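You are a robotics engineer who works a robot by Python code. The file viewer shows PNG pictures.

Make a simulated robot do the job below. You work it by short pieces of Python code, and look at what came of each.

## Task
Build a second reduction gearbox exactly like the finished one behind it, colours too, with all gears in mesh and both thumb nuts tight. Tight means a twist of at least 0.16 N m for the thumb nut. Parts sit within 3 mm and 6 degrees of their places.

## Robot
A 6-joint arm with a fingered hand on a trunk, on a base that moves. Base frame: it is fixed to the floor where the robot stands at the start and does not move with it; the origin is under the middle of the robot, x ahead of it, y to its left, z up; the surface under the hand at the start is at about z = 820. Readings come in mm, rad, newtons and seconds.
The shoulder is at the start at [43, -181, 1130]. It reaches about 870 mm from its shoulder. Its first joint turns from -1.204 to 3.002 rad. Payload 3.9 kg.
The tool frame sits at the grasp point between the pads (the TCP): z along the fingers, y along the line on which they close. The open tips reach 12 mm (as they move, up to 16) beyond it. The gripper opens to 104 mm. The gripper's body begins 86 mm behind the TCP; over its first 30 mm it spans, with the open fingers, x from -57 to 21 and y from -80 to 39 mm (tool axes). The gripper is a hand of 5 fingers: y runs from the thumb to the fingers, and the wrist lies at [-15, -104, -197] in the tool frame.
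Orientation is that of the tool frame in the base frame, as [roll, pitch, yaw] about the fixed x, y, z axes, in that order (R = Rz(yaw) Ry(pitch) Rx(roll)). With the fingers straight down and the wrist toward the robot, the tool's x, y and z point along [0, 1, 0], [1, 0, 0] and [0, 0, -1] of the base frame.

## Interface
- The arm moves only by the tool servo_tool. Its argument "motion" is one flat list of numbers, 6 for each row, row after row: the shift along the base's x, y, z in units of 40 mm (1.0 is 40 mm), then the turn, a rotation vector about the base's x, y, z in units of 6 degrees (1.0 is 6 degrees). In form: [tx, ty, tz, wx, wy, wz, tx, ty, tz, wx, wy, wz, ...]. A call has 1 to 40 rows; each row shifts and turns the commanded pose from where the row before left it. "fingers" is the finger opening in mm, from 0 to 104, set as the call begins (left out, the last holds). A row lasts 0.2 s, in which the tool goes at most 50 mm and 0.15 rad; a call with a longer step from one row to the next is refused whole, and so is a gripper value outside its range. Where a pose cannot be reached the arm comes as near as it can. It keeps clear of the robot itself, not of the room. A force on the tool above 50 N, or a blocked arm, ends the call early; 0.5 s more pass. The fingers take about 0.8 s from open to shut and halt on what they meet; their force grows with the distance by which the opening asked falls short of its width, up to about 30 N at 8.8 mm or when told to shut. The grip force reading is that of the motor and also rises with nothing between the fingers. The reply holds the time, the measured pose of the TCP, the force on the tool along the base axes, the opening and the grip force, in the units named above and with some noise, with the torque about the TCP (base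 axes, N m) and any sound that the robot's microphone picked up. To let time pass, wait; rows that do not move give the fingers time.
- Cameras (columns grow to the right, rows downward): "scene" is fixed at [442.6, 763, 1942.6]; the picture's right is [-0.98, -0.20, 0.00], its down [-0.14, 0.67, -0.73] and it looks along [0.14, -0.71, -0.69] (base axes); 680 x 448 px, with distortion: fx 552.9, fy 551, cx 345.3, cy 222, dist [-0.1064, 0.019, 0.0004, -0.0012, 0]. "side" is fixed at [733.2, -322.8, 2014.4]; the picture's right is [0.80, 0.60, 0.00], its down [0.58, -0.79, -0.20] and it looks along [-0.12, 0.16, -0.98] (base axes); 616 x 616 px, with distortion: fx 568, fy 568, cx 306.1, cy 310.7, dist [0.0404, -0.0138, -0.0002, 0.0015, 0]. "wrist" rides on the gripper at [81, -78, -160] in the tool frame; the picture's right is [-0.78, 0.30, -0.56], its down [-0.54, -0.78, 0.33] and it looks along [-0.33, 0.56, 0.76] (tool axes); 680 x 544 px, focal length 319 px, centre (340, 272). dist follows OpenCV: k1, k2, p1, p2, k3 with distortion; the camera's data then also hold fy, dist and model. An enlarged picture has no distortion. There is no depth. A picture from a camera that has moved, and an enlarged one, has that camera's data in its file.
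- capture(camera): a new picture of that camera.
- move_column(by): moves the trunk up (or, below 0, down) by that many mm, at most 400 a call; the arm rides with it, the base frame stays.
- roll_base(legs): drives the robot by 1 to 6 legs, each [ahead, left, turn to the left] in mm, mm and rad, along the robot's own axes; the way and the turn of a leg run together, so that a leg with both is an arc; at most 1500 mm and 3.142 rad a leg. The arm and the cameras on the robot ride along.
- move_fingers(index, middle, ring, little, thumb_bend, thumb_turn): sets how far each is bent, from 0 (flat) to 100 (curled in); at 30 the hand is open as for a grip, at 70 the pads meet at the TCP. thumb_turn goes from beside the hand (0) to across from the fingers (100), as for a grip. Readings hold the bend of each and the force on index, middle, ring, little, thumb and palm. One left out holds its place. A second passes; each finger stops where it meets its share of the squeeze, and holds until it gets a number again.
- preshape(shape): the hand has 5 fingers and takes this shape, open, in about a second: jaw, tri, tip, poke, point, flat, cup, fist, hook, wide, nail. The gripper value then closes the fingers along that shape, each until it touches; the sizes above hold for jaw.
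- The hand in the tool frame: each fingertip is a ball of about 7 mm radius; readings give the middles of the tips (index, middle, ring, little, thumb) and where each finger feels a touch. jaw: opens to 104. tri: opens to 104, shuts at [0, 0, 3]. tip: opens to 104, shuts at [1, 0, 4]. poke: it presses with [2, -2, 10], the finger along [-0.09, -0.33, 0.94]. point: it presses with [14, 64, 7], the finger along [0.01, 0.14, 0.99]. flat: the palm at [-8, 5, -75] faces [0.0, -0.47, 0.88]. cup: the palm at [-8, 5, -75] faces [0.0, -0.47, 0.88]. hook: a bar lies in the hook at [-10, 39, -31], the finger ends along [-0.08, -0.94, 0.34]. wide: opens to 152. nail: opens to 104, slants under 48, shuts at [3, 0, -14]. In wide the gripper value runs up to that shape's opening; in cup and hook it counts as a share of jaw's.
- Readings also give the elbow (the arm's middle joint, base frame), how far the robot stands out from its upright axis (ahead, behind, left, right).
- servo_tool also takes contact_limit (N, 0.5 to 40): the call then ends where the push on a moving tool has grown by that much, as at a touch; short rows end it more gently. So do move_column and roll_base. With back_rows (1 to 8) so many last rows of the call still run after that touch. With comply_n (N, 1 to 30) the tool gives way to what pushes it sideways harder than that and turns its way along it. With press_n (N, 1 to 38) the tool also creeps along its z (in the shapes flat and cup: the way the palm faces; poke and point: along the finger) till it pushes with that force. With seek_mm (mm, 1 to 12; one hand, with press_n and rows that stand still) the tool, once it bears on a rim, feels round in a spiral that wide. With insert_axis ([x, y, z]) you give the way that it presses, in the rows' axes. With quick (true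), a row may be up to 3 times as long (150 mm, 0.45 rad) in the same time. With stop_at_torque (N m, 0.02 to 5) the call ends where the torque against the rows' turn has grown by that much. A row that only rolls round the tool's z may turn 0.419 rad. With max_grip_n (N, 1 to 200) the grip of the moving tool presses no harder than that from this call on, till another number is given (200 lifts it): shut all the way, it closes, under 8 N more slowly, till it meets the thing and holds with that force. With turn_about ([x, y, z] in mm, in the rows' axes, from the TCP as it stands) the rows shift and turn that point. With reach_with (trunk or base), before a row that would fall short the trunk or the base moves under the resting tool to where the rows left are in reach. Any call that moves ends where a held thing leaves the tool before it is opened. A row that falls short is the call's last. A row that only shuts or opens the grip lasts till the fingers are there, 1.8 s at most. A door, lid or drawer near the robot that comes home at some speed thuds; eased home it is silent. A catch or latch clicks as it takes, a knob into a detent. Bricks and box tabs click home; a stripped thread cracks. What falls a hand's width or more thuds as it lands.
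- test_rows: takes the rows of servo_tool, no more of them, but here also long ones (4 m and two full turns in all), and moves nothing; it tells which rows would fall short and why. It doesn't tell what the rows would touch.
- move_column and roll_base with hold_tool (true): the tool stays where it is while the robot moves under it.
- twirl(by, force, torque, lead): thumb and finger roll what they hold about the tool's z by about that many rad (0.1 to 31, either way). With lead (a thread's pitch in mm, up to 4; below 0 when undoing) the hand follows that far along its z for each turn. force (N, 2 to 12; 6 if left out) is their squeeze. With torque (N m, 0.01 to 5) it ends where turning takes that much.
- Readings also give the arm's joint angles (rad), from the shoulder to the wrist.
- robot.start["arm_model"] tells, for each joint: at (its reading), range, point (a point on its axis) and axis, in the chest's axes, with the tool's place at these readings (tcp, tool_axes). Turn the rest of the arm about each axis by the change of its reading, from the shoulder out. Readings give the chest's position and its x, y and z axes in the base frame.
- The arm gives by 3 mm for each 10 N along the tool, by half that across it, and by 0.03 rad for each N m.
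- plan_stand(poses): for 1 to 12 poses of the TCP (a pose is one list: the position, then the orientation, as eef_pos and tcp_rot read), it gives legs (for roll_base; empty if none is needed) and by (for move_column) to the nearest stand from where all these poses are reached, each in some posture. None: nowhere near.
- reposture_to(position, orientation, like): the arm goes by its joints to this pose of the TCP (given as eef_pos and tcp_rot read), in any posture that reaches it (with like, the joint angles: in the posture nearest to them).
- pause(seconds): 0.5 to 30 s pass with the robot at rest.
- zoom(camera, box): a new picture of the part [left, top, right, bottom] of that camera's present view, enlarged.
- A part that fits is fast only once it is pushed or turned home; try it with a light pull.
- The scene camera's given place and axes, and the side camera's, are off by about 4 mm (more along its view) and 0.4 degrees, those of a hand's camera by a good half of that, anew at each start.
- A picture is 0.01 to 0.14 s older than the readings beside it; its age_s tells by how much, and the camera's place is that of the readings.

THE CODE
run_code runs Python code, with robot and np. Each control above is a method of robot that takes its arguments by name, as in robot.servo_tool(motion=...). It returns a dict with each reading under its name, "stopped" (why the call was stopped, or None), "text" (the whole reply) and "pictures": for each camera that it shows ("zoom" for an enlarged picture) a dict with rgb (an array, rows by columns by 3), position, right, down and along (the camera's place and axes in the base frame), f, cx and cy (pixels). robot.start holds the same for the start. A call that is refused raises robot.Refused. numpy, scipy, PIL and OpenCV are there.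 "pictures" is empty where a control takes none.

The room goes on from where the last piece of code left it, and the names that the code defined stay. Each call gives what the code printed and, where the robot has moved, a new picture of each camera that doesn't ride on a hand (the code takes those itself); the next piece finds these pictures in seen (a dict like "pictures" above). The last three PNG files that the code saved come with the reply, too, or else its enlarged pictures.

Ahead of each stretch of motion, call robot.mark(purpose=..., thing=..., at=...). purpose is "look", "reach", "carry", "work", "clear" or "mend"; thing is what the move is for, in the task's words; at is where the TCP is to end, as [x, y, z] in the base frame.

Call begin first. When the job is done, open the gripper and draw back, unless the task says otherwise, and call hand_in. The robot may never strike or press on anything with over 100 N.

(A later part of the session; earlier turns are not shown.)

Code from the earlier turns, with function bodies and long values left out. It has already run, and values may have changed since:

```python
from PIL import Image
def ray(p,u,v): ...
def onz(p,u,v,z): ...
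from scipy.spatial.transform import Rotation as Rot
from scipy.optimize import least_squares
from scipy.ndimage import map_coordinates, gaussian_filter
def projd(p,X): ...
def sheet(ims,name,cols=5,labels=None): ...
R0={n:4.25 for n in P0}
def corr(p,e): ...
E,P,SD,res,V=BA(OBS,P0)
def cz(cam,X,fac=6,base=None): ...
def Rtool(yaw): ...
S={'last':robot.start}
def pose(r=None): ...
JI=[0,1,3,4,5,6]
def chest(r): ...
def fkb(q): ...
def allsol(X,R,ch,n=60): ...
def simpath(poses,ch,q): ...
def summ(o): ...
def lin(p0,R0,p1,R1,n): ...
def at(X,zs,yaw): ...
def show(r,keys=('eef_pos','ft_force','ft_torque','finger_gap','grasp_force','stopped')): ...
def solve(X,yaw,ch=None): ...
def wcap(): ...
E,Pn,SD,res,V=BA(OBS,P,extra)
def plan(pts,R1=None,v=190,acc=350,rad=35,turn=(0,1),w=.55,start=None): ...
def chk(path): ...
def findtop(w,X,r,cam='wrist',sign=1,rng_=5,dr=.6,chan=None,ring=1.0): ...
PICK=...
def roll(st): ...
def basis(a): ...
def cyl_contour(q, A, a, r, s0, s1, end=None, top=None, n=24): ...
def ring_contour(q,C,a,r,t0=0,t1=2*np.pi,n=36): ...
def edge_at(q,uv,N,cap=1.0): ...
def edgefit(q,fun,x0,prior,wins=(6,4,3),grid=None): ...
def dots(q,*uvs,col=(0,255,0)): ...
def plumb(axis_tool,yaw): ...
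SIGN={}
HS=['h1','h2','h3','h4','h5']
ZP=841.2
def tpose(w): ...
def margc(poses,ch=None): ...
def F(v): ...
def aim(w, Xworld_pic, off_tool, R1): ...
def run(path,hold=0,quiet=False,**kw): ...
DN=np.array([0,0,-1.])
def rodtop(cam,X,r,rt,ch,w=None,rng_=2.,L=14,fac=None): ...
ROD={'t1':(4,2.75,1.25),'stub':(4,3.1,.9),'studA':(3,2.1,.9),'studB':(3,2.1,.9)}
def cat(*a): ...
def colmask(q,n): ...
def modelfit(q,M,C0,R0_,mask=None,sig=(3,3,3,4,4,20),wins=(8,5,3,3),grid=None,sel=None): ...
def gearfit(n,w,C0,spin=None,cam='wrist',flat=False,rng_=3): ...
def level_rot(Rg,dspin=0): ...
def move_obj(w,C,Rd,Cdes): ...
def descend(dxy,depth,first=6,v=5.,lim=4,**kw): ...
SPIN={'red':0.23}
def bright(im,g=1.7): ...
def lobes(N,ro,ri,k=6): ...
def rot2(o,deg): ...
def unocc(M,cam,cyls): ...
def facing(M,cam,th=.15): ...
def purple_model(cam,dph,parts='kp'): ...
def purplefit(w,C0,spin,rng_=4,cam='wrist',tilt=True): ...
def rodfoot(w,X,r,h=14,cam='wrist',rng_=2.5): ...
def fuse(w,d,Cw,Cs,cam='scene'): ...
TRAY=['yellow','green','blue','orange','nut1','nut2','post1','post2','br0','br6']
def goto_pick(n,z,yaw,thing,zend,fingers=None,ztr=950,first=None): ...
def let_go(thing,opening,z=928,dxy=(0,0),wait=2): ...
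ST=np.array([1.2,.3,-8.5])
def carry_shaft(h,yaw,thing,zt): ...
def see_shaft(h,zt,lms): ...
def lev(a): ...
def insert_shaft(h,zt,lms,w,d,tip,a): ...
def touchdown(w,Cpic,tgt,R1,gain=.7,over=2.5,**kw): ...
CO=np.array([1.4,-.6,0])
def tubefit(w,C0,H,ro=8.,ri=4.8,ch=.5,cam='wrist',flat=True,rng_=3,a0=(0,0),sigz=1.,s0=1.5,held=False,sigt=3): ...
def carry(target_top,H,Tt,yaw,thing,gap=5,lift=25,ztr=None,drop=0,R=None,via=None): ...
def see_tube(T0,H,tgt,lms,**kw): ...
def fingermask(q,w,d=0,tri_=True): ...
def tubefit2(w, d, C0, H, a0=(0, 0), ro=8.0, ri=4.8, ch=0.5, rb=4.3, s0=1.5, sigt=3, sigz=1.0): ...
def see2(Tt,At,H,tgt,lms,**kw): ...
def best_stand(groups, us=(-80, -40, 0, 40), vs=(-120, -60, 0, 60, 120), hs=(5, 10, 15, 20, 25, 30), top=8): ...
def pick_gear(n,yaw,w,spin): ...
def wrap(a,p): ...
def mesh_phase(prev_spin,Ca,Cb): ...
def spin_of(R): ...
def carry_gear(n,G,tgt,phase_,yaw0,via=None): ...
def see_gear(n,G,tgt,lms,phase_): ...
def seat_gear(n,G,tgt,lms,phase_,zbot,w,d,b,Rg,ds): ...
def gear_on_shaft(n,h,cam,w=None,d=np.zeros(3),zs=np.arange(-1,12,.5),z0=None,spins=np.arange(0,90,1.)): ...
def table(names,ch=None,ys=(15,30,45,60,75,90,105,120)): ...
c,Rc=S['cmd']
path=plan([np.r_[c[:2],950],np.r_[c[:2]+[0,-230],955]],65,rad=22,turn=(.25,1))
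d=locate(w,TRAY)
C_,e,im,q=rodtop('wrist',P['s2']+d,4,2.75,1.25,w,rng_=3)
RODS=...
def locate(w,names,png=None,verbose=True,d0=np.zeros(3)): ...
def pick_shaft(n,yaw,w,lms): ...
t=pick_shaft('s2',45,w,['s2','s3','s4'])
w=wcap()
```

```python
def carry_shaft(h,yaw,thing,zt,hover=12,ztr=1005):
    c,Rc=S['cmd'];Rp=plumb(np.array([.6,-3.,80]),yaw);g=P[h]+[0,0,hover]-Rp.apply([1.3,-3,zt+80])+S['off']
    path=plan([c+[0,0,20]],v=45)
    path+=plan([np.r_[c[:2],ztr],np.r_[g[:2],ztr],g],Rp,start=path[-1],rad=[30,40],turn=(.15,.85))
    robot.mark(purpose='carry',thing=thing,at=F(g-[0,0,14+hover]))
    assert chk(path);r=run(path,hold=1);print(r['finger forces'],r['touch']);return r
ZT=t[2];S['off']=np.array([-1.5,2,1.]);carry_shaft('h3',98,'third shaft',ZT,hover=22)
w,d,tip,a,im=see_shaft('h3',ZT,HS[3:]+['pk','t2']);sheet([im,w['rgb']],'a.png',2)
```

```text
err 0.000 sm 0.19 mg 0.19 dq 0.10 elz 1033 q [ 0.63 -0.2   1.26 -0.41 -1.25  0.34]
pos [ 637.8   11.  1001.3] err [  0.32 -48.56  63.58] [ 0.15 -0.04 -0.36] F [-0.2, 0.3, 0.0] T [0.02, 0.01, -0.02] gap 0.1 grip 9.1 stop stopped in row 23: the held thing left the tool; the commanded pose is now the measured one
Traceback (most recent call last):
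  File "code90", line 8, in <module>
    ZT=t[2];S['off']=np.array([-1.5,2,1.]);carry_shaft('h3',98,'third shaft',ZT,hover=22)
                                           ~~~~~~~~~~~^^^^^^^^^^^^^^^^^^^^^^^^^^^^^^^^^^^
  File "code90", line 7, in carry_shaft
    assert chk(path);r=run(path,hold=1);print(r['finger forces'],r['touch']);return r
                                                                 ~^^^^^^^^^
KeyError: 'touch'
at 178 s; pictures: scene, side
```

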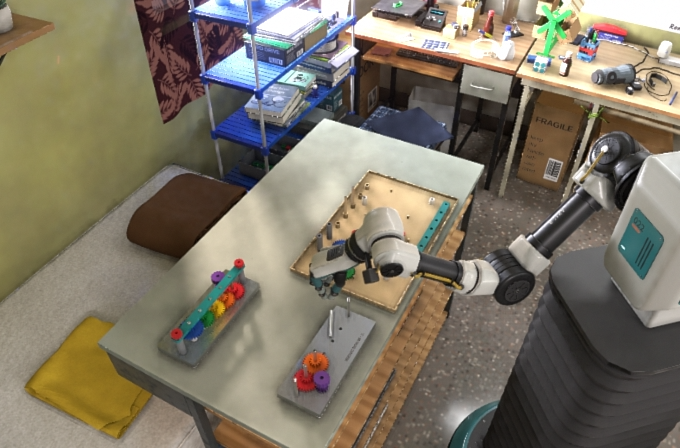

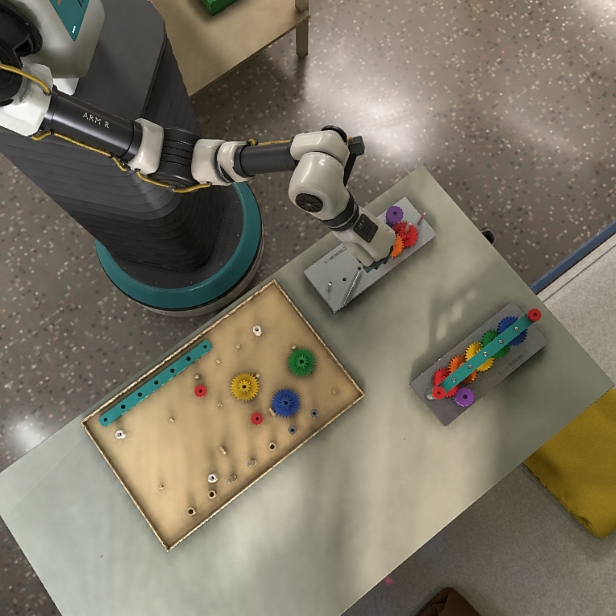

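```python
r=show(robot.pause(seconds=1.0))
a=cz('side',[635,20,845],5);b=cz('scene',[635,40,860],5);w=wcap()
sheet([a['rgb'],b['rgb'],w['rgb']],'a.png',2)
```

```text
eef_pos: [637.3, 13.8, 1001.6] | ft_force: [0.6, 0.6, -0.1] | ft_torque: [0.04, -0.02, 0.0] | finger_gap: 0.1 | grasp_force: 11.8 | stopped: None | rpy [177.67   0.4   97.63]
at 179 s; pictures: scene, side, a.png
```

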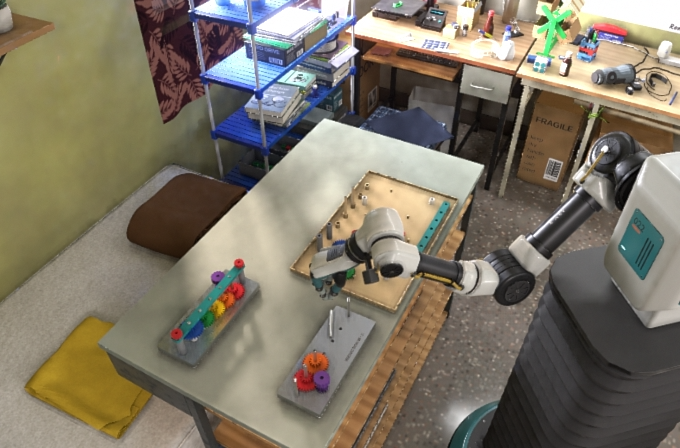

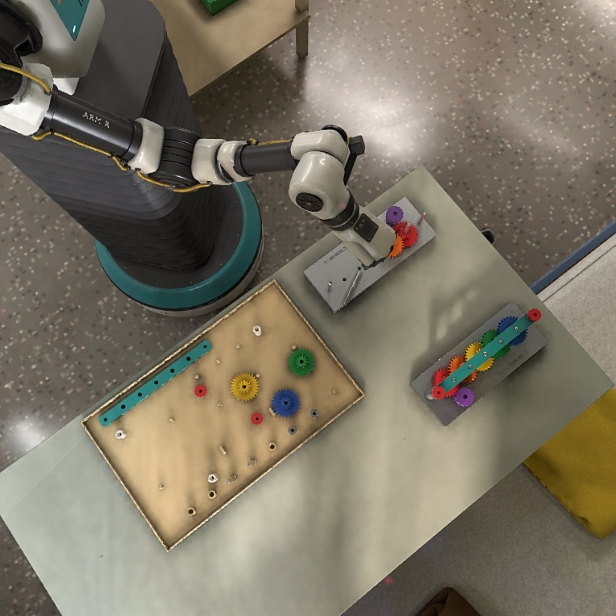

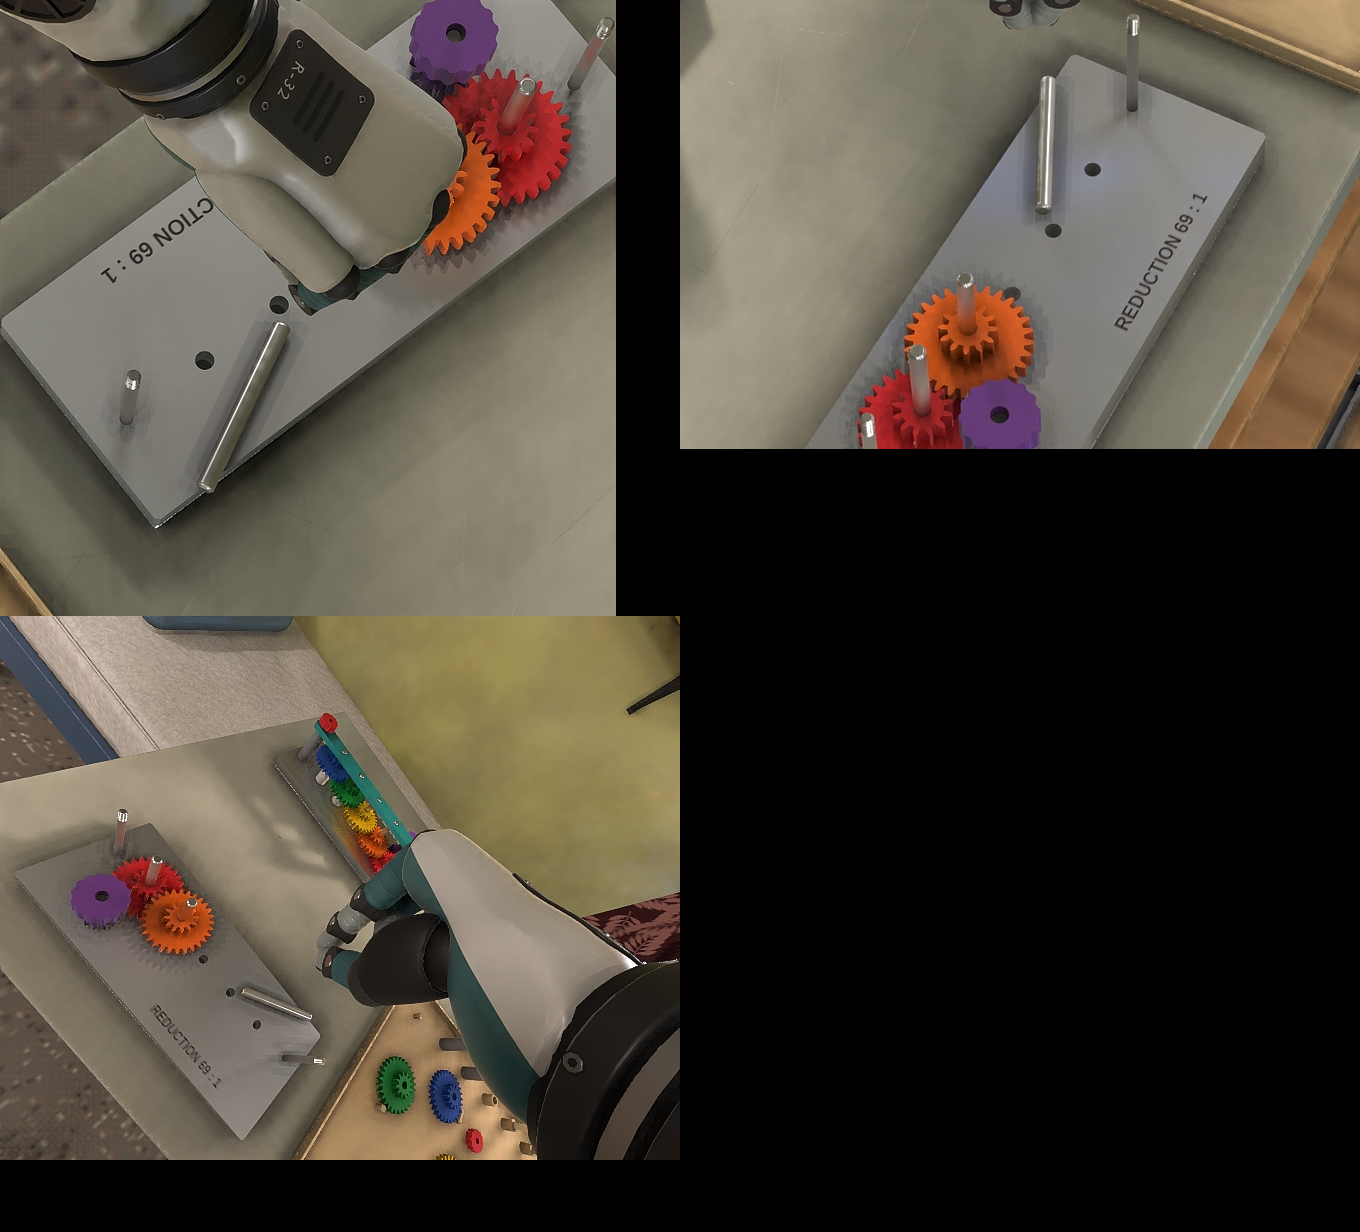

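```python
def lying(cam,w,A0,B0,d=np.zeros(3),rng_=2):
    q=cz(cam,(A0+B0)/2+d,4.5 if cam=='wrist' else 10,w)
    def f(x):
        A=A0+d+[x[0],x[1],0];a=np.array([np.cos(x[2]),np.sin(x[2]),0])
        L=[cyl_contour(q,A,a,4.,3,77,n=30),ring_contour(q,A+a*1.25,a,4,n=16),ring_contour(q,A+a*78.75,a,4,n=16)]
        return np.vstack([l[0] for l in L]),np.vstack([l[1] for l in L])
    t0=np.arctan2(*(B0-A0)[[1,0]]);g_=np.arange(-rng_,rng_+.1,.4)
    x,e,uv=edgefit(q,f,[0,0,t0],lambda y:[0],grid=[[i,j,t0+k] for i in g_ for j in g_ for k in np.radians(np.arange(-1.5,1.6,.5))],wins=(3,2))
    return A0+[x[0],x[1],0],np.degrees(x[2]),e,dots(q,uv)
A0=onz(a,283,325,ZP+4);B0=onz(a,205,490,ZP+4);print(A0,B0,np.linalg.norm(A0-B0))
d=locate(w,HS[2:]+['pk','t2','t1']);o1=lying('side',None,A0,B0);o2=lying('wrist',w,A0,B0,d);print(o1[:3],o2[:3]);sheet([o1[3],o2[3]],'a.png',2)
for n,h,z in(('red','h1',18),('orange','h2',27)):gear_on_shaft(n,h,'wrist',w,d,zs=[0],z0=ZP+z)
def Rside(psi,tilt=90):
    # fingers point along heading psi, little-finger side down
    R=Rtool(psi);y=R.apply([0,1.,0]);R2=Rot.from_rotvec(y*np.radians(tilt))*R
    return R2 if R2.apply([-1.,0,0])[2]<0 else Rot.from_rotvec(-y*np.radians(tilt))*R
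ch=chest(S['last']);qn=np.array(S['last']['joint angles'])[JI]
for psi in(0,15,30,45,60):
    p0=np.r_[A0[:2],900];p1=np.r_[P['h4'][:2]-[15,0],990];p2=np.r_[P['h4'][:2],895]
    o=simpath(lin(S['cmd'][0],S['cmd'][1],p0,Rtool(101),5)+lin(p0,Rtool(101),p1,Rside(psi),25)+lin(p1,Rside(psi),p2,Rside(psi),6),ch,qn)
    pts=fkb(o[-1][0][None])[3][0]@ch[1].T+ch[0];print(psi,summ(o),'\n   elbow',pts[2].round(),'wrist',pts[4].round(),Rside(psi).apply([0,0,1.]))
```

```text
[634.55  12.01 845.2 ] [649.82 -65.94 845.2 ] 79.4350605418871
locate [-2.96  1.19  1.2 ] ['h3', 'h4', 'h5', 'pk', 't2', 't1'] res [-0.02  0.12  0.08 -0.02  0.19 -0.09 -0.36  0.02  0.15  0.29 -0.41 -0.8 ]
(array([635.59,  12.73, 845.2 ]), np.float64(-79.0706639081875), 0.38337600981655506) (array([633.95,  12.2 , 845.2 ]), np.float64(-79.20762654095823), 0.5855398287812447)
red wrist offset [-0.02  0.14  0.5 ] tilt [-0.32 -0.28] spin 0.11 fit 0.48
orange wrist offset [-0.48 -0.3   0.34] tilt [-0.4   0.04] spin 9.1 fit 0.49
0 err 0.797 sm 0.13 mg 0.00 dq 0.20 elz 983 q [ 0.55 -0.21  0.38 -1.95 -1.35  3.  ] 
   elbow [ 224.  -59. 1036.] wrist [423. 114. 882.] [ 1. -0. -0.]
15 err 0.727 sm 0.18 mg 0.00 dq 0.21 elz 978 q [ 0.32 -0.14  0.77 -2.06 -1.    3.  ] 
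   elbow [ 176. -104.  996.] wrist [406.  60. 881.] [ 0.97  0.26 -0.  ]
30 err 0.817 sm 0.13 mg 0.00 dq 0.26 elz 974 q [ 0.2  -0.03  0.98 -2.16 -0.67  3.  ] 
   elbow [ 156. -153.  980.] wrist [403.  -1. 882.] [ 0.87  0.5  -0.  ]
45 err 1.133 sm 0.06 mg 0.00 dq 0.47 elz 971 q [ 0.14  0.14  1.12 -2.38 -0.38  3.  ] 
   elbow [ 161. -211.  978.] wrist [417. -68. 889.] [0.71 0.71 0.  ]
60 err 0.027 sm 0.00 mg 0.30 dq 0.36 elz 971 q [ 0.17 -0.01  1.21  0.1   0.2   1.46] 
   elbow [ 149. -162.  977.] wrist [438. -99. 880.] [0.5  0.87 0.  ]
at 179 s; pictures: a.png
```

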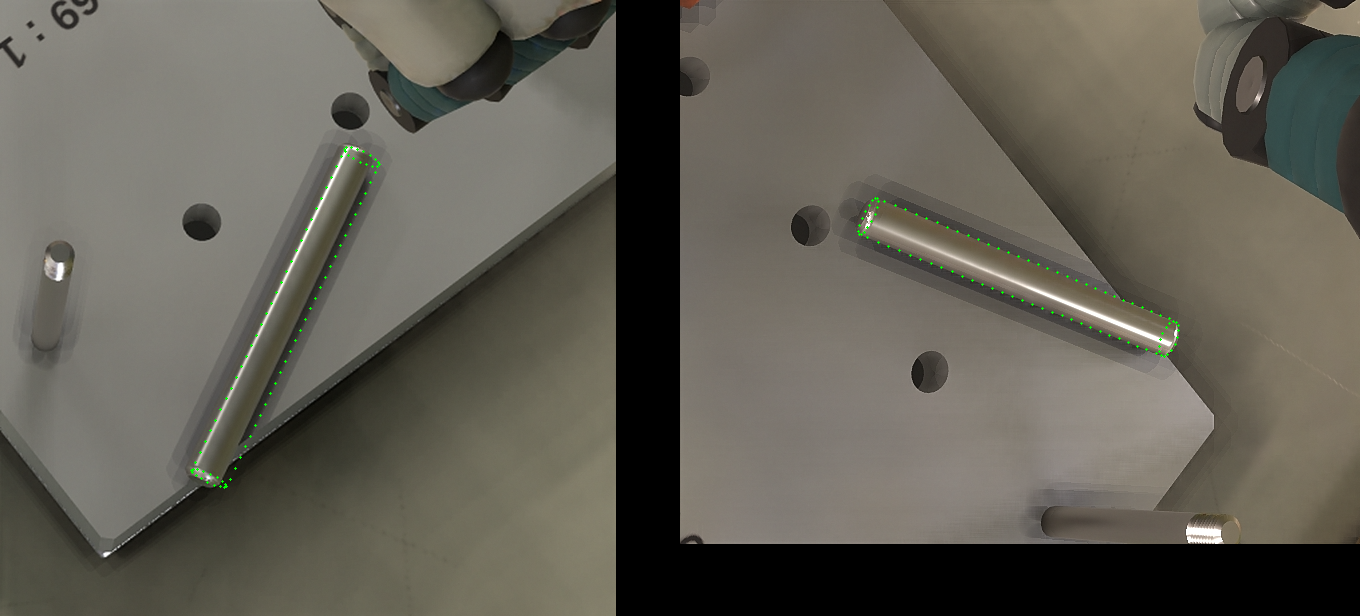

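```python
SA=np.array([634.2,12.2,845.2]);SD_=np.array([np.cos(np.radians(-79.15)),np.sin(np.radians(-79.15)),0])
for psi in(0,15,30,45,60,75,90):
    print(psi)
    for o in allsol(np.r_[P['h4'][:2],905],Rside(psi).as_matrix(),ch,80):
        J=fkb(o[0][None])[2];pts=fkb(o[0][None])[3][0]@ch[1].T+ch[0];print('   ',o[0],round(o[1],2),'det',round(np.linalg.det(J[0]),2),o[2].round(),pts[4].round())
print(solve(SA,101))
```

```text
0
    [ 0.51 -0.29  0.86  1.26  1.26  0.2 ] 0.16 det 0.91 [ 202.  -40. 1035.] [430. 124. 890.]
    [ 0.61 -0.21  0.31 -1.94 -1.37 -2.48] 0.1 det -0.68 [ 236.  -51. 1048.] [430. 124. 890.]
15
    [ 0.29 -0.25  1.22  1.29  0.89  0.08] 0.22 det 0.98 [152. -78. 999.] [410.  69. 890.]
    [ 0.34 -0.15  0.77 -2.06 -1.   -2.58] 0.24 det -1.25 [179. -98. 999.] [410.  69. 890.]
30
    [ 0.17 -0.15  1.41  1.44  0.56 -0.01] 0.16 det 0.69 [ 132. -123.  980.] [404.  11. 890.]
    [ 0.21 -0.05  0.98 -2.15 -0.68 -2.5 ] 0.25 det -1.08 [ 158. -144.  981.] [404.  11. 890.]
45
    [ 0.12  0.01  1.49  1.67  0.28 -0.1 ] 0.09 det 0.4 [ 137. -175.  973.] [414. -46. 890.]
    [ 0.16  0.09  1.1  -2.39 -0.39 -2.19] 0.2 det -0.73 [ 161. -195.  978.] [414. -46. 890.]
60
    [ 0.13  0.18  1.45  2.01 -0.   -0.26] 0.02 det 0.1 [ 163. -226.  979.] [438. -99. 890.]
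    [0.13 0.06 1.45 1.08 0.01 0.55] 0.02 det -0.09 [ 148. -189.  975.] [438. -99. 890.]
    [ 0.16 -0.01  1.27  0.12  0.16  1.44] 0.08 det 0.21 [ 146. -164.  976.] [438. -99. 890.]
75
    [ 0.2   0.28  1.34  1.98 -0.31 -0.13] 0.08 det -0.33 [ 195. -247.  992.] [ 476. -144.  890.]
    [ 0.24  0.12  0.98 -0.62  0.48  2.26] 0.24 det 0.78 [ 188. -195.  986.] [ 475. -144.  890.]
90
    [ 0.35  0.35  1.08  2.06 -0.68 -0.2 ] 0.17 det -0.71 [ 243. -251. 1016.] [ 523. -178.  890.]
    [ 0.4   0.22  0.67 -0.83  0.83  2.45] 0.2 det 0.97 [ 243. -204. 1011.] [ 523. -178.  890.]
(array([ 0.51, -0.08,  1.19, -0.24, -1.07,  0.29]), np.float64(5.161594510142974e-16), np.float64(0.39317291850475944))
at 179 s; pictures: none, as the robot has not moved
```

```python
X=SA+10*SD_;yaw=100.85;R1=Rtool(yaw)
robot.mark(purpose='mend',thing='third shaft',at=F(X))
r=show(robot.preshape(shape='nail'));print(r['fingertips'])
w=wcap();d=locate(w,HS[2:]+['pk']);pt,Rt=tpose(w);S['cmd']=(pose()[0],S['cmd'][1]);g=aim(w,X+d,[3.5,-.5,22],R1)
path=plan([g+[0,0,50],g],R1,v=110,turn=(0,.7))
if chk(path):r=run(path,fingers=18,hold=2);print(r['fingertips'])
w=wcap();d=locate(w,HS[2:]+['pk']);pt,Rt=tpose(w);print('pinch point in tool',Rt.inv().apply(X+d-pt))
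sheet([cz('wrist',pt,4,w)['rgb'],cz('scene',pt-d+[0,0,5],9)['rgb']],'a.png',2)
```

```text
eef_pos: [637.3, 13.8, 1001.6] | ft_force: [-0.9, 1.0, -0.3] | ft_torque: [-0.01, -0.01, 0.0] | finger_gap: 93.4 | grasp_force: 0.0 | stopped: None | rpy [177.85   0.34  97.52]
[[-0.4, 57.5, 2.5], [-8.9, -5.2, -48.9], [-24.8, -7.3, -58.9], [-35.6, -7.8, -63.1], [-0.3, -57.5, 2.2]]
locate [-2.94  1.14  1.06] ['h3', 'h4', 'h5', 'pk'] res [-0.03  0.12  0.05 -0.    0.19 -0.07 -0.38 -0.03]
err 0.000 sm 0.42 mg 0.29 dq 0.06 elz 1023 q [ 0.51 -0.06  1.28 -0.21 -1.15  0.27]
pos [634.9   3.8 869.8] err [-0.16  2.56  1.73] [ 0.25 -0.4  -0.7 ] F [0.17, -0.07, -0.01] T [-0.02, 0.03, -0.01] gap 18.0 grip 0.0 stop None
[[3.2, 16.1, -14.0], [-8.2, -3.5, -47.5], [-24.9, -7.2, -54.8], [-36.1, -8.0, -61.6], [3.3, -16.8, -14.9]]
locate [-2.77  1.86  0.56] ['h3', 'h4', 'pk'] res [ 0.04  0.01 -0.08 -0.    0.04 -0.01]
pinch point in tool [ 1.33 -0.4  23.29]
at 183 s; pictures: scene, side, a.png
```

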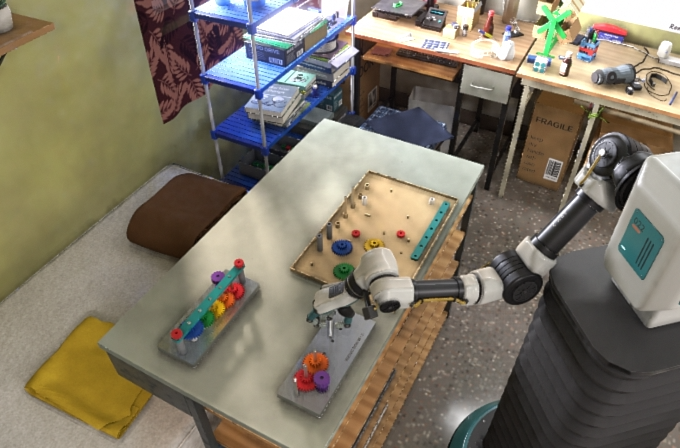

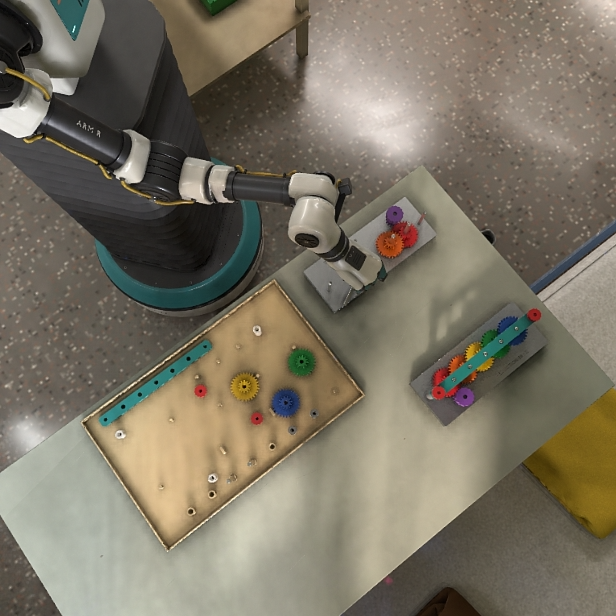

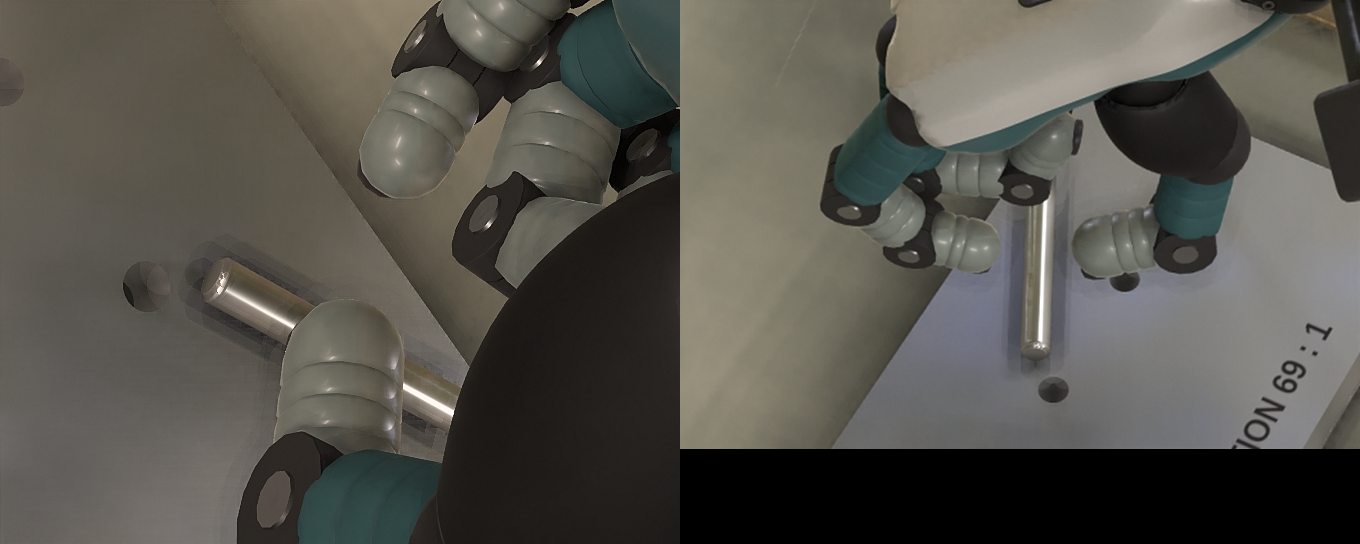

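```python
g=aim(w,X+d,[4.6,-.9,-10.5],R1);c=S['cmd'][0];dep=c[2]-g[2]+4
zs=np.linspace(0,dep,int(dep/4.5)+2)[1:];r=run([(np.r_[c[:2]+(g-c)[:2]*min(1,z/12),c[2]-z],R1) for z in zs],contact_limit=2.5)
w=wcap();d=locate(w,HS[2:]+['pk']);pt,Rt=tpose(w);t=Rt.inv().apply(X+d-pt);print('pinch point in tool',t,r['finger forces'],r['fingertips'])
ims=[cz('wrist',pt+[0,0,12],4,w)['rgb'],cz('scene',pt-d+[0,0,15],9)['rgb']]
if r['stopped'] and t[2]<-7 and abs(t[1]+.9)<2.5:
    r=run([],hold=6,fingers=0,max_grip_n=5,press_n=3);print(r['finger forces'],r['fingertips'],r.get('touch'))
    w=wcap();ims+=[cz('wrist',pt+[0,0,12],4,w)['rgb'],cz('scene',pt-d+[0,0,15],9)['rgb']]
sheet(ims,'a.png',2)
```

```text
pos [636.2  -1.6 832.7] err [-0.07  0.15  2.41] [ 0.23 -0.28 -0.64] F [0.1, -0.5, 1.8] T [-0.01, -0.01, 0.0] gap 17.5 grip 0.0 stop stopped in row 9: the force on the tool changed by as much as was asked; the commanded pose now lies on the row's line, as far along as the tool got
locate [-2.55  0.5   0.05] ['h3', 'pk'] res [ 0.03 -0.01 -0.03  0.01]
pinch point in tool [  5.65  -1.22 -12.48] [0.4, 0.0, 0.1, 0.0, 0.2, 0.0] [[3.2, 16.1, -14.0], [-8.2, -3.5, -47.5], [-24.9, -7.2, -54.8], [-36.1, -8.0, -61.6], [3.3, -16.8, -14.9]]
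pos [636.2  -0.1 833.1] err [0.  1.5 0.4] [ 0.5  -0.52 -0.76] F [0.41, 0.04, 3.01] T [0.01, -0.04, 0.02] gap 3.9 grip 5.3 stop None
[6.6, 0.0, 0.0, 0.1, 3.5, 0.0] [[4.0, 7.5, -14.7], [-7.9, -3.7, -56.7], [-24.6, -5.3, -62.6], [-36.0, -6.4, -67.9], [1.8, -11.9, -16.7]] [[3.9, 5.2, -8.8], None, None, None, [3.2, -5.9, -11.8]]
at 187 s; pictures: scene, side, a.png
```

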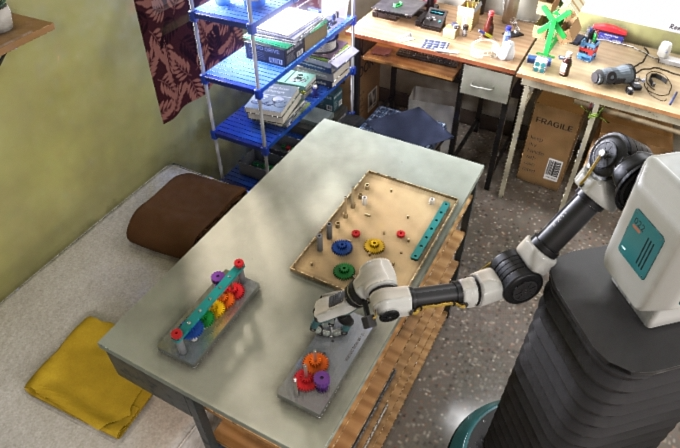

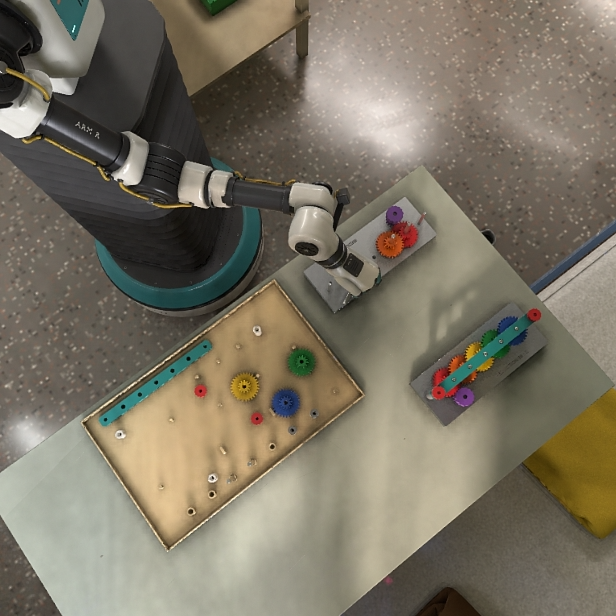

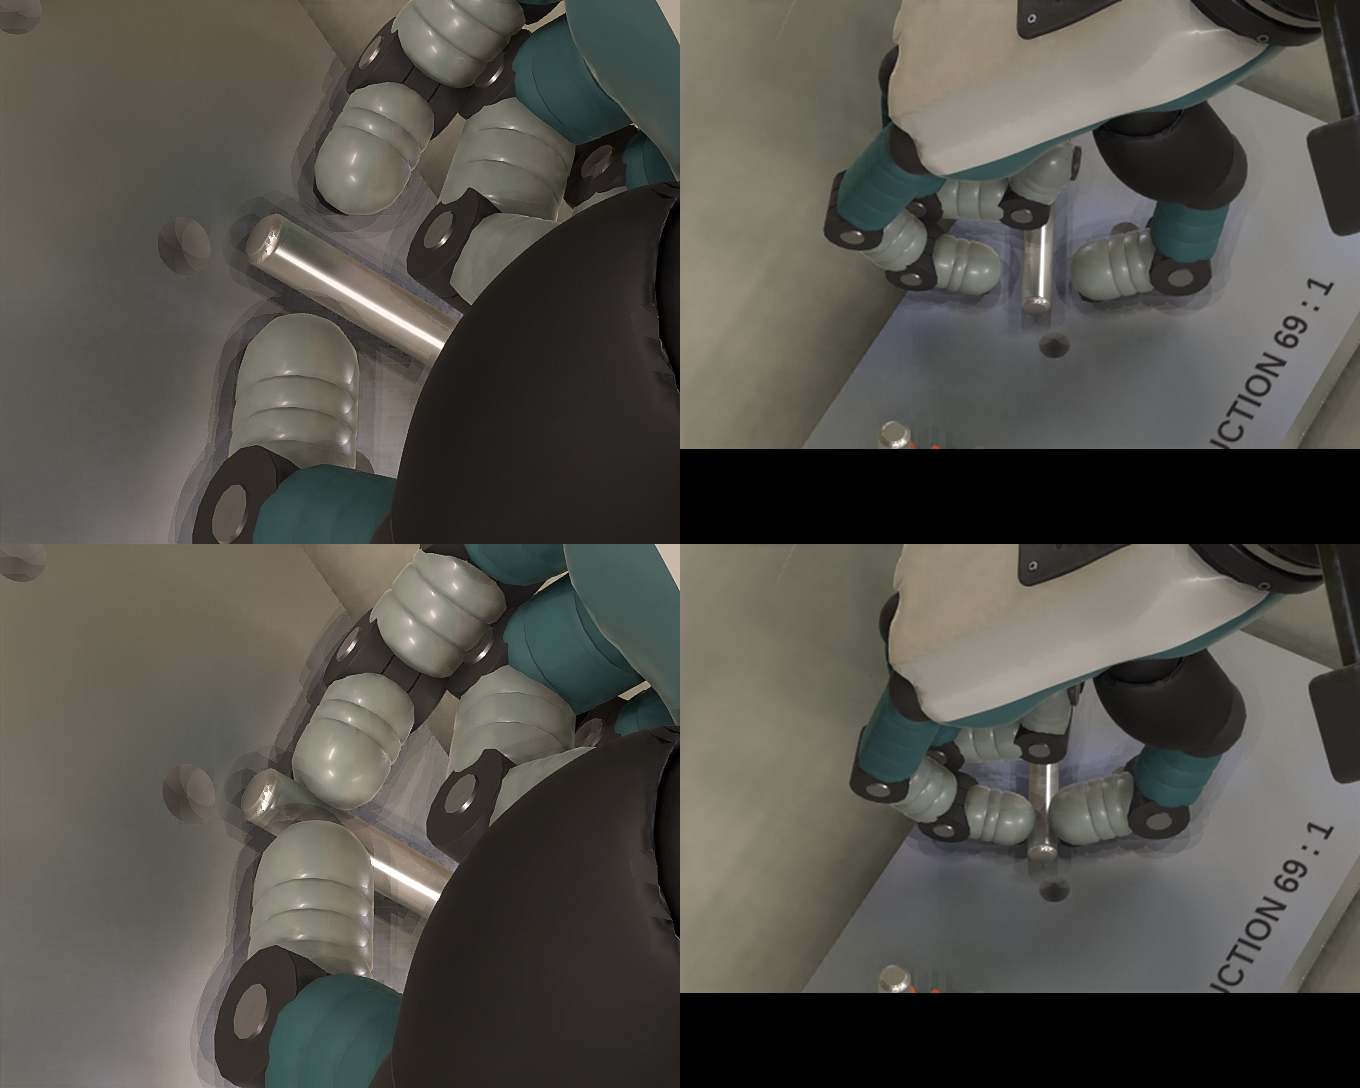

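```python
c,Rc=S['cmd'];r=run([(c+[0,0,z],Rc) for z in(2,6,13,20)],hold=1);print(r['finger forces'],r['fingertips'],r.get('touch'))
w=wcap();d=locate(w,HS[2:]+['pk']);pt,Rt=tpose(w)
sheet([cz('wrist',pt+[0,0,12],4,w)['rgb'],cz('scene',pt-d+[0,-10,5],9)['rgb'],cz('side',SA+40*SD_,9)['rgb']],'a.png',2)
```

```text
pos [634.7  -2.9 850.9] err [-1.5 -2.8 -2.2] [-0.13  0.09  0.  ] F [-0.2, -1.1, -0.3] T [0.03, 0.01, -0.04] gap 3.0 grip 4.8 stop None
[3.8, 0.0, 0.0, 0.1, 3.7, 0.1] [[4.0, 7.5, -14.7], [-7.8, -3.3, -56.4], [-25.2, -4.2, -64.1], [-37.0, -5.6, -69.6], [1.8, -11.9, -16.7]] [[2.3, 1.8, -9.2], None, None, None, [2.0, -5.5, -11.0]]
locate [-2.9   0.18  0.46] ['h3', 'h4', 'pk'] res [ 0.02  0.05  0.06 -0.05 -0.09 -0.  ]
at 188 s; pictures: scene, side, a.png
```

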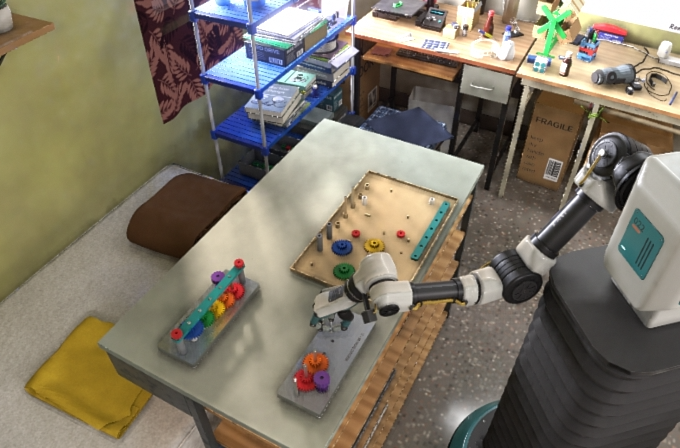

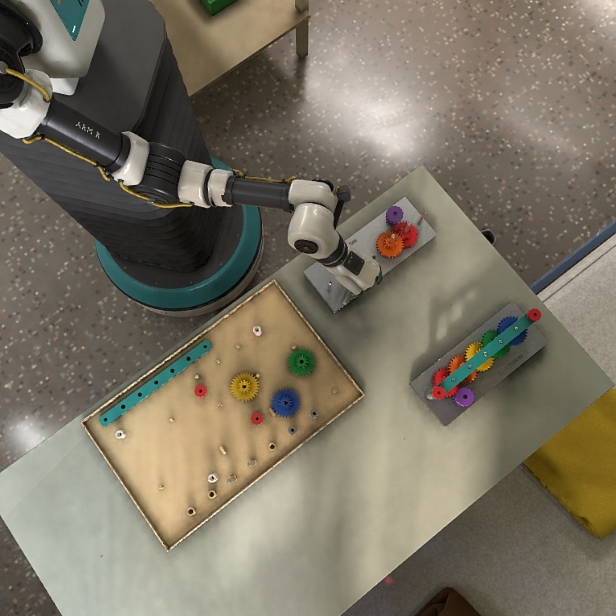

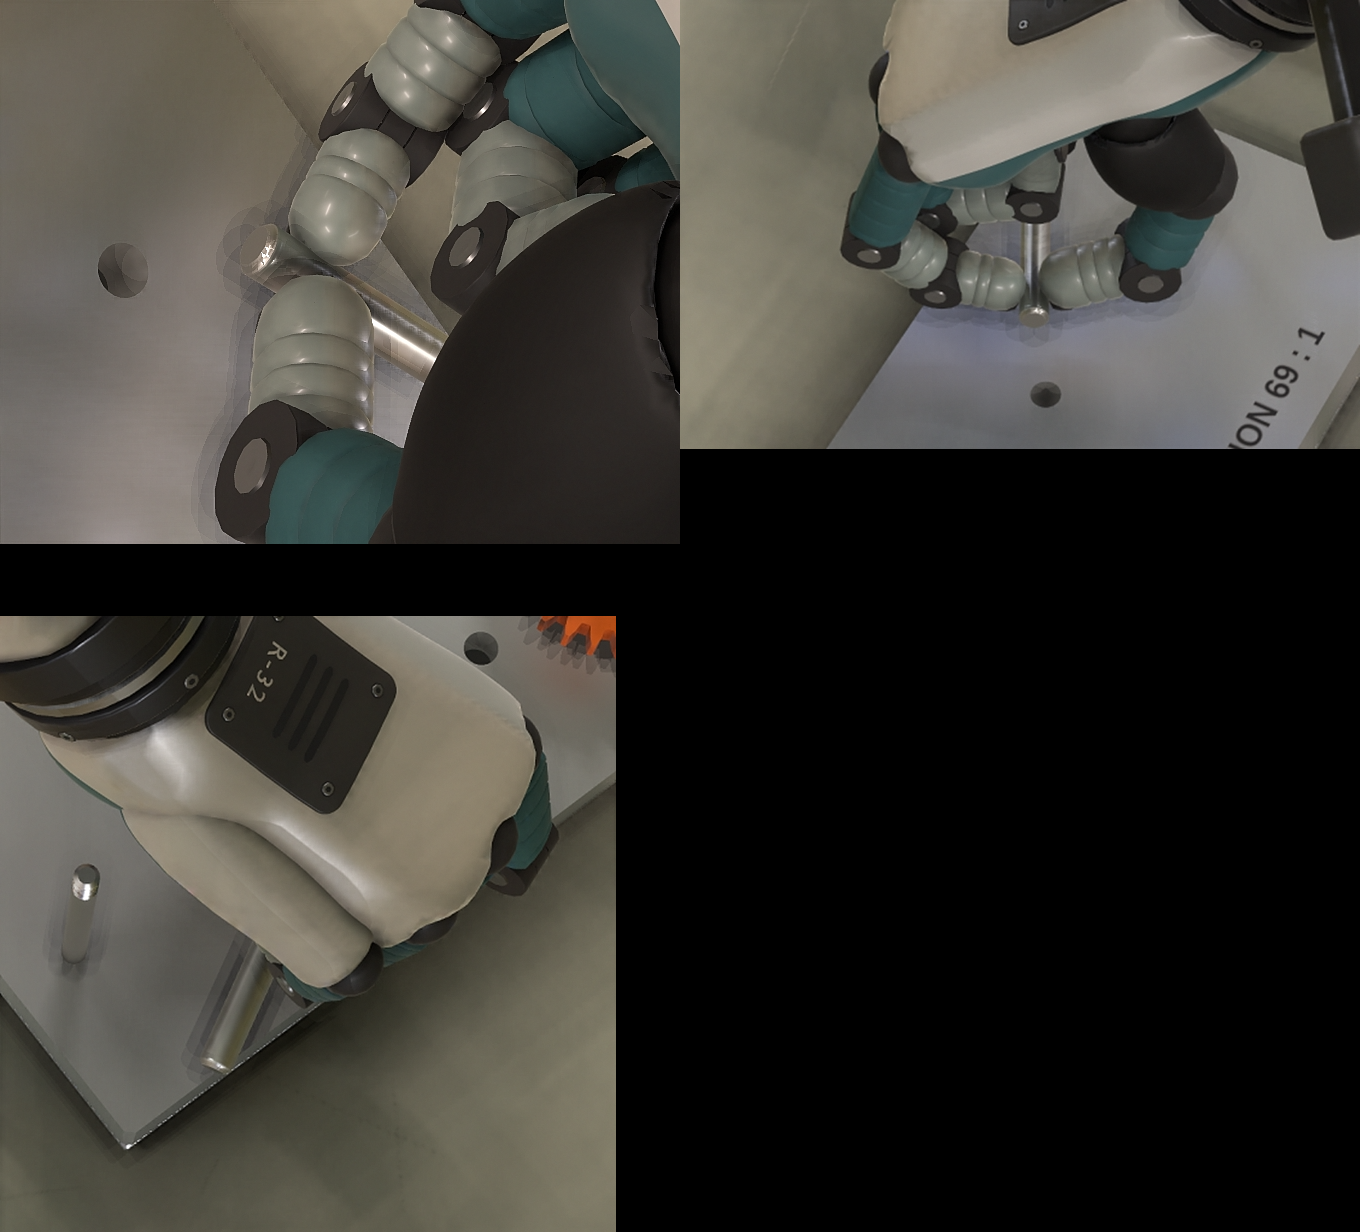

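```python
c,Rc=S['cmd'];r=run([(c+[-z*.12,-z*.1,z],Rc) for z in(2,6,11,16,21,26,31,35,38)],hold=1);print(r['finger forces'],r['fingertips'],r.get('touch'))
w=wcap();d=locate(w,HS[2:]+['pk']);pt,Rt=tpose(w)
sheet([cz('wrist',pt+[0,-10,0],4,w)['rgb'],cz('scene',pt-d+[0,-10,-10],9)['rgb'],cz('side',SA+40*SD_,9)['rgb']],'a.png',2)
```

```text
pos [630.2  -6.2 888.9] err [-1.44 -2.3  -2.2 ] [-0.13  0.09  0.  ] F [0.8, 0.9, -0.5] T [0.0, 0.0, -0.04] gap 3.0 grip 4.6 stop None
[4.0, 0.0, 0.0, 0.0, 3.7, 0.0] [[4.0, 7.5, -14.7], [-7.8, -3.3, -56.4], [-25.2, -4.2, -64.1], [-37.0, -5.6, -69.6], [1.8, -11.9, -16.7]] [[2.2, 1.7, -9.7], None, None, None, [2.0, -6.4, -10.3]]
locate [-2.18  0.82  0.62] ['h3', 'h4', 'h5', 'pk'] res [ 0.01  0.07  0.03 -0.01  0.11 -0.05 -0.22 -0.01]
at 191 s; pictures: scene, side, a.png
```

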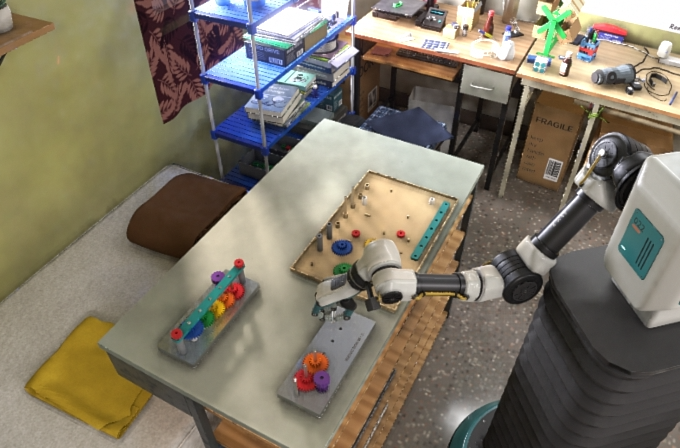

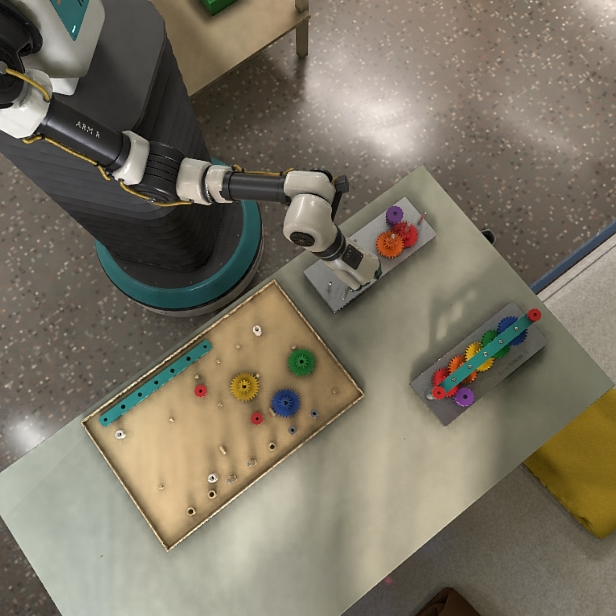

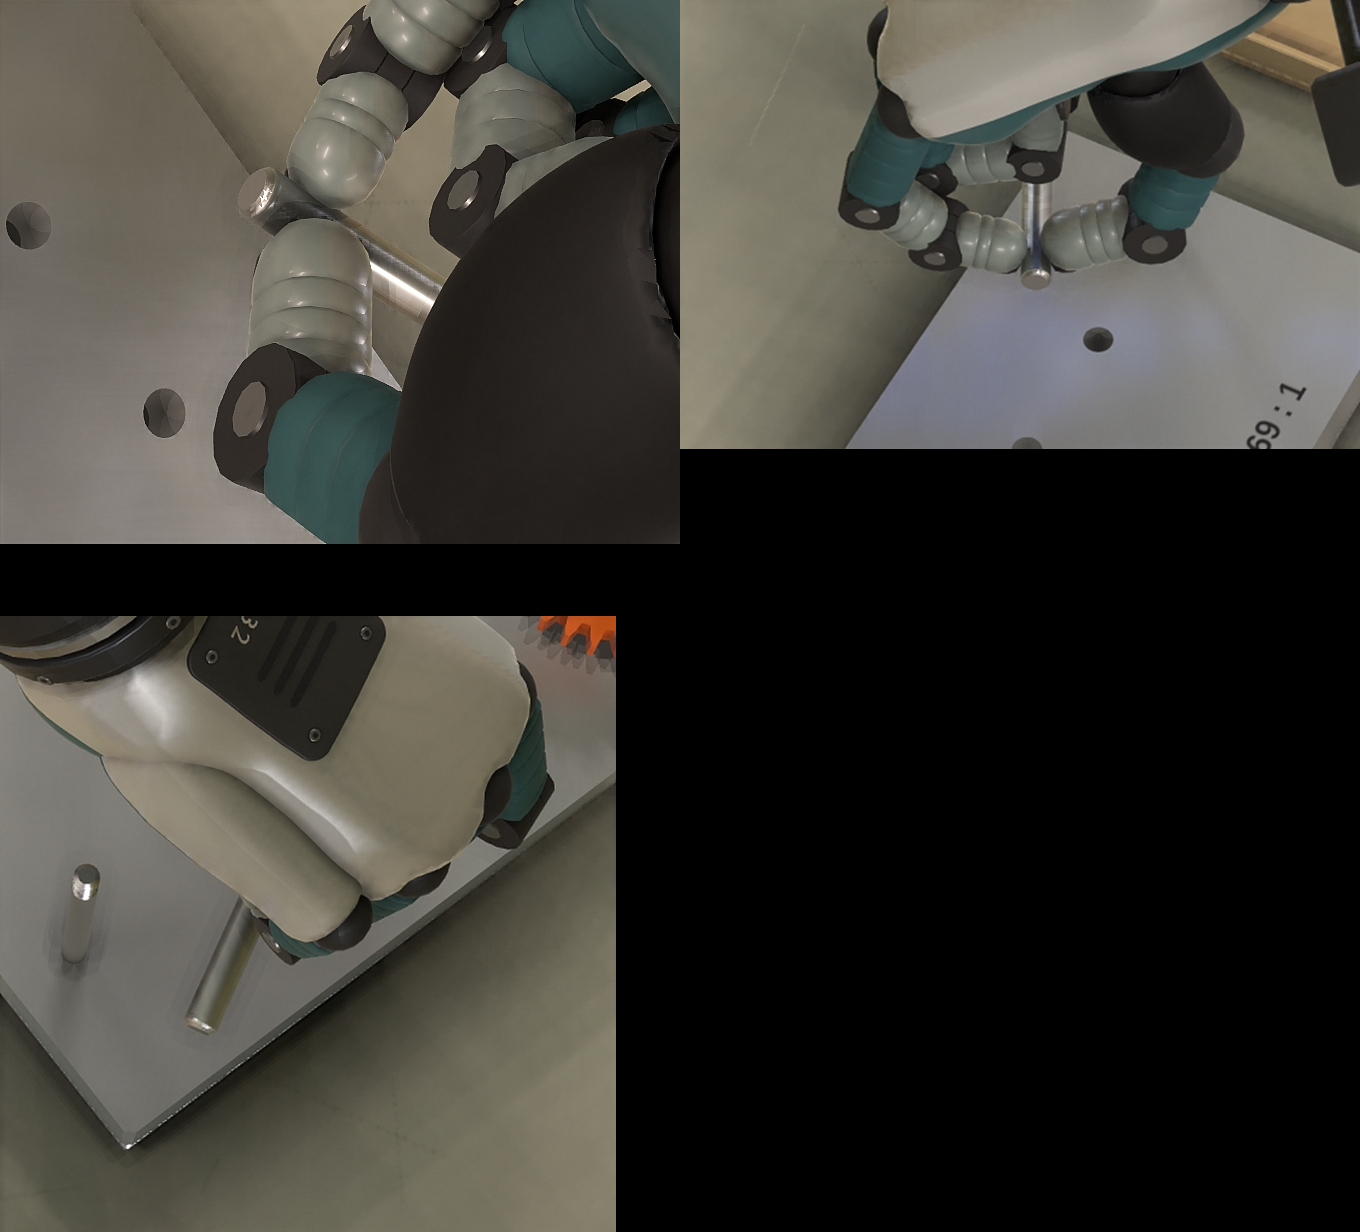

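```python
def rodfit3(w,d,A0,a0,segs,wins=(8,6,4,3,2),sig=(3,3,3,5,5)):
    # A0: gripped end (map frame), a0: direction to the free end; segs: cam -> (s0,s1,ends)
    a0,e1,e2=basis(a0);Q={}
    for c,(s0,s1,en) in segs.items():
        m=A0+a0*(s0+s1)/2
        if c=='wrist':q=cz(c,m+d,5,w);q['position']=q['position']-d
        else:q=cz(c,m,12)
        Q[c]=q
    def pose_(x):a=a0+np.radians(x[3])*e1+np.radians(x[4])*e2;return A0+x[:3],a/np.linalg.norm(a)
    def fa(c,x):
        A,a=pose_(x);q=Q[c];s0,s1,en=segs[c];L=[cyl_contour(q,A,a,4.,s0,s1,n=20)]
        for k in en:
            Cc,sg=(A,-1) if k=='A' else (A+80*a,1)
            if (q['position']-Cc)@a*sg>0:L.append(ring_contour(q,Cc,a,2.75,n=20))
            else:u,N=cyl_contour(q,Cc,a*sg,4.,-3,-2,-1.25,n=20);L.append((u[40:],N[40:]))
        return np.vstack([l[0] for l in L]),np.vstack([l[1] for l in L])
    x=np.zeros(5)
    for wn in wins:
        T_=[]
        for c,q in Q.items():
            uv,N=fa(c,x);s=np.arange(-wn,wn+.1,.5);g=gaussian_filter(edge_at(q,uv[:,None]+s[None,:,None]*N[:,None],N[:,None]),(0,1.5));T_.append((c,uv+s[g.argmax(1)][:,None]*N,N,np.minimum(g.max(1)/.5,1)))
        sol=least_squares(lambda y:np.concatenate([((fa(c,y)[0]-tg)*N).sum(1)*wt for c,tg,N,wt in T_]+[y/np.array(sig)]),x,loss='cauchy',f_scale=1.);x=sol.x
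    return *pose_(x),float(np.median(abs(sol.fun))),[dots(Q[c],fa(c,x)[0]) for c in Q]
qw=cz('wrist',pt+[0,-10,0],4,w);qw['position']=qw['position']-d;qsd=cz('side',SA+40*SD_,9);qsc=cz('scene',pt-d+[0,-10,-10],9)
grip=pt-d+Rt.apply(np.array([2.1,-2.3,-10])+CO*0)
# end A on the wrist ray, at 10 mm from the pinch; end B on the side ray, 80 mm from A
o,v=ray(qw,256,192);ts=np.arange(150,220,.1);Xs=o+ts[:,None]*v;o2,v2=ray(qsc,1036-680,280);i=np.linalg.norm(np.cross(Xs-o2,v2),axis=1).argmin();A0=Xs[i];print('A',A0,'from grip',A0-grip,np.linalg.norm(np.cross(A0-o2,v2)))
o,v=ray(qsd,199,1027-616);Xs=o+np.arange(1050,1250,.1)[:,None]*v;Xs=Xs[Xs[:,2]<A0[2]];B0=Xs[abs(np.linalg.norm(Xs-A0,axis=1)-80).argmin()];a0=(B0-A0)/80;print('B',B0,'droop',np.degrees(np.arcsin(-a0[2])))
A_,a_,e,ims=rodfit3(w,d,A0,a0,{'wrist':(20,34,'A'),'scene':(16,28,'A'),'side':(52,77,'B')});print(A_,a_,np.degrees(np.arcsin(-a_[2])),e)
RA=Rt.inv().apply(A_+d-pt);Ra=Rt.inv().apply(a_);print('in tool',RA,Ra);sheet(ims,'a.png',2)
```

```text
A [626.69   8.12 901.05] from grip [-3.79 12.97  3.26] 0.23471665695363633
B [643.81 -70.   899.34] droop 1.2297692849534827
[626.39   8.98 900.99] [ 0.21 -0.97 -0.09] 5.215149207719245 0.7756364091814182
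in tool [ 16.44  -3.91 -13.16] [-1.    0.04  0.09]
at 191 s; pictures: a.png
```

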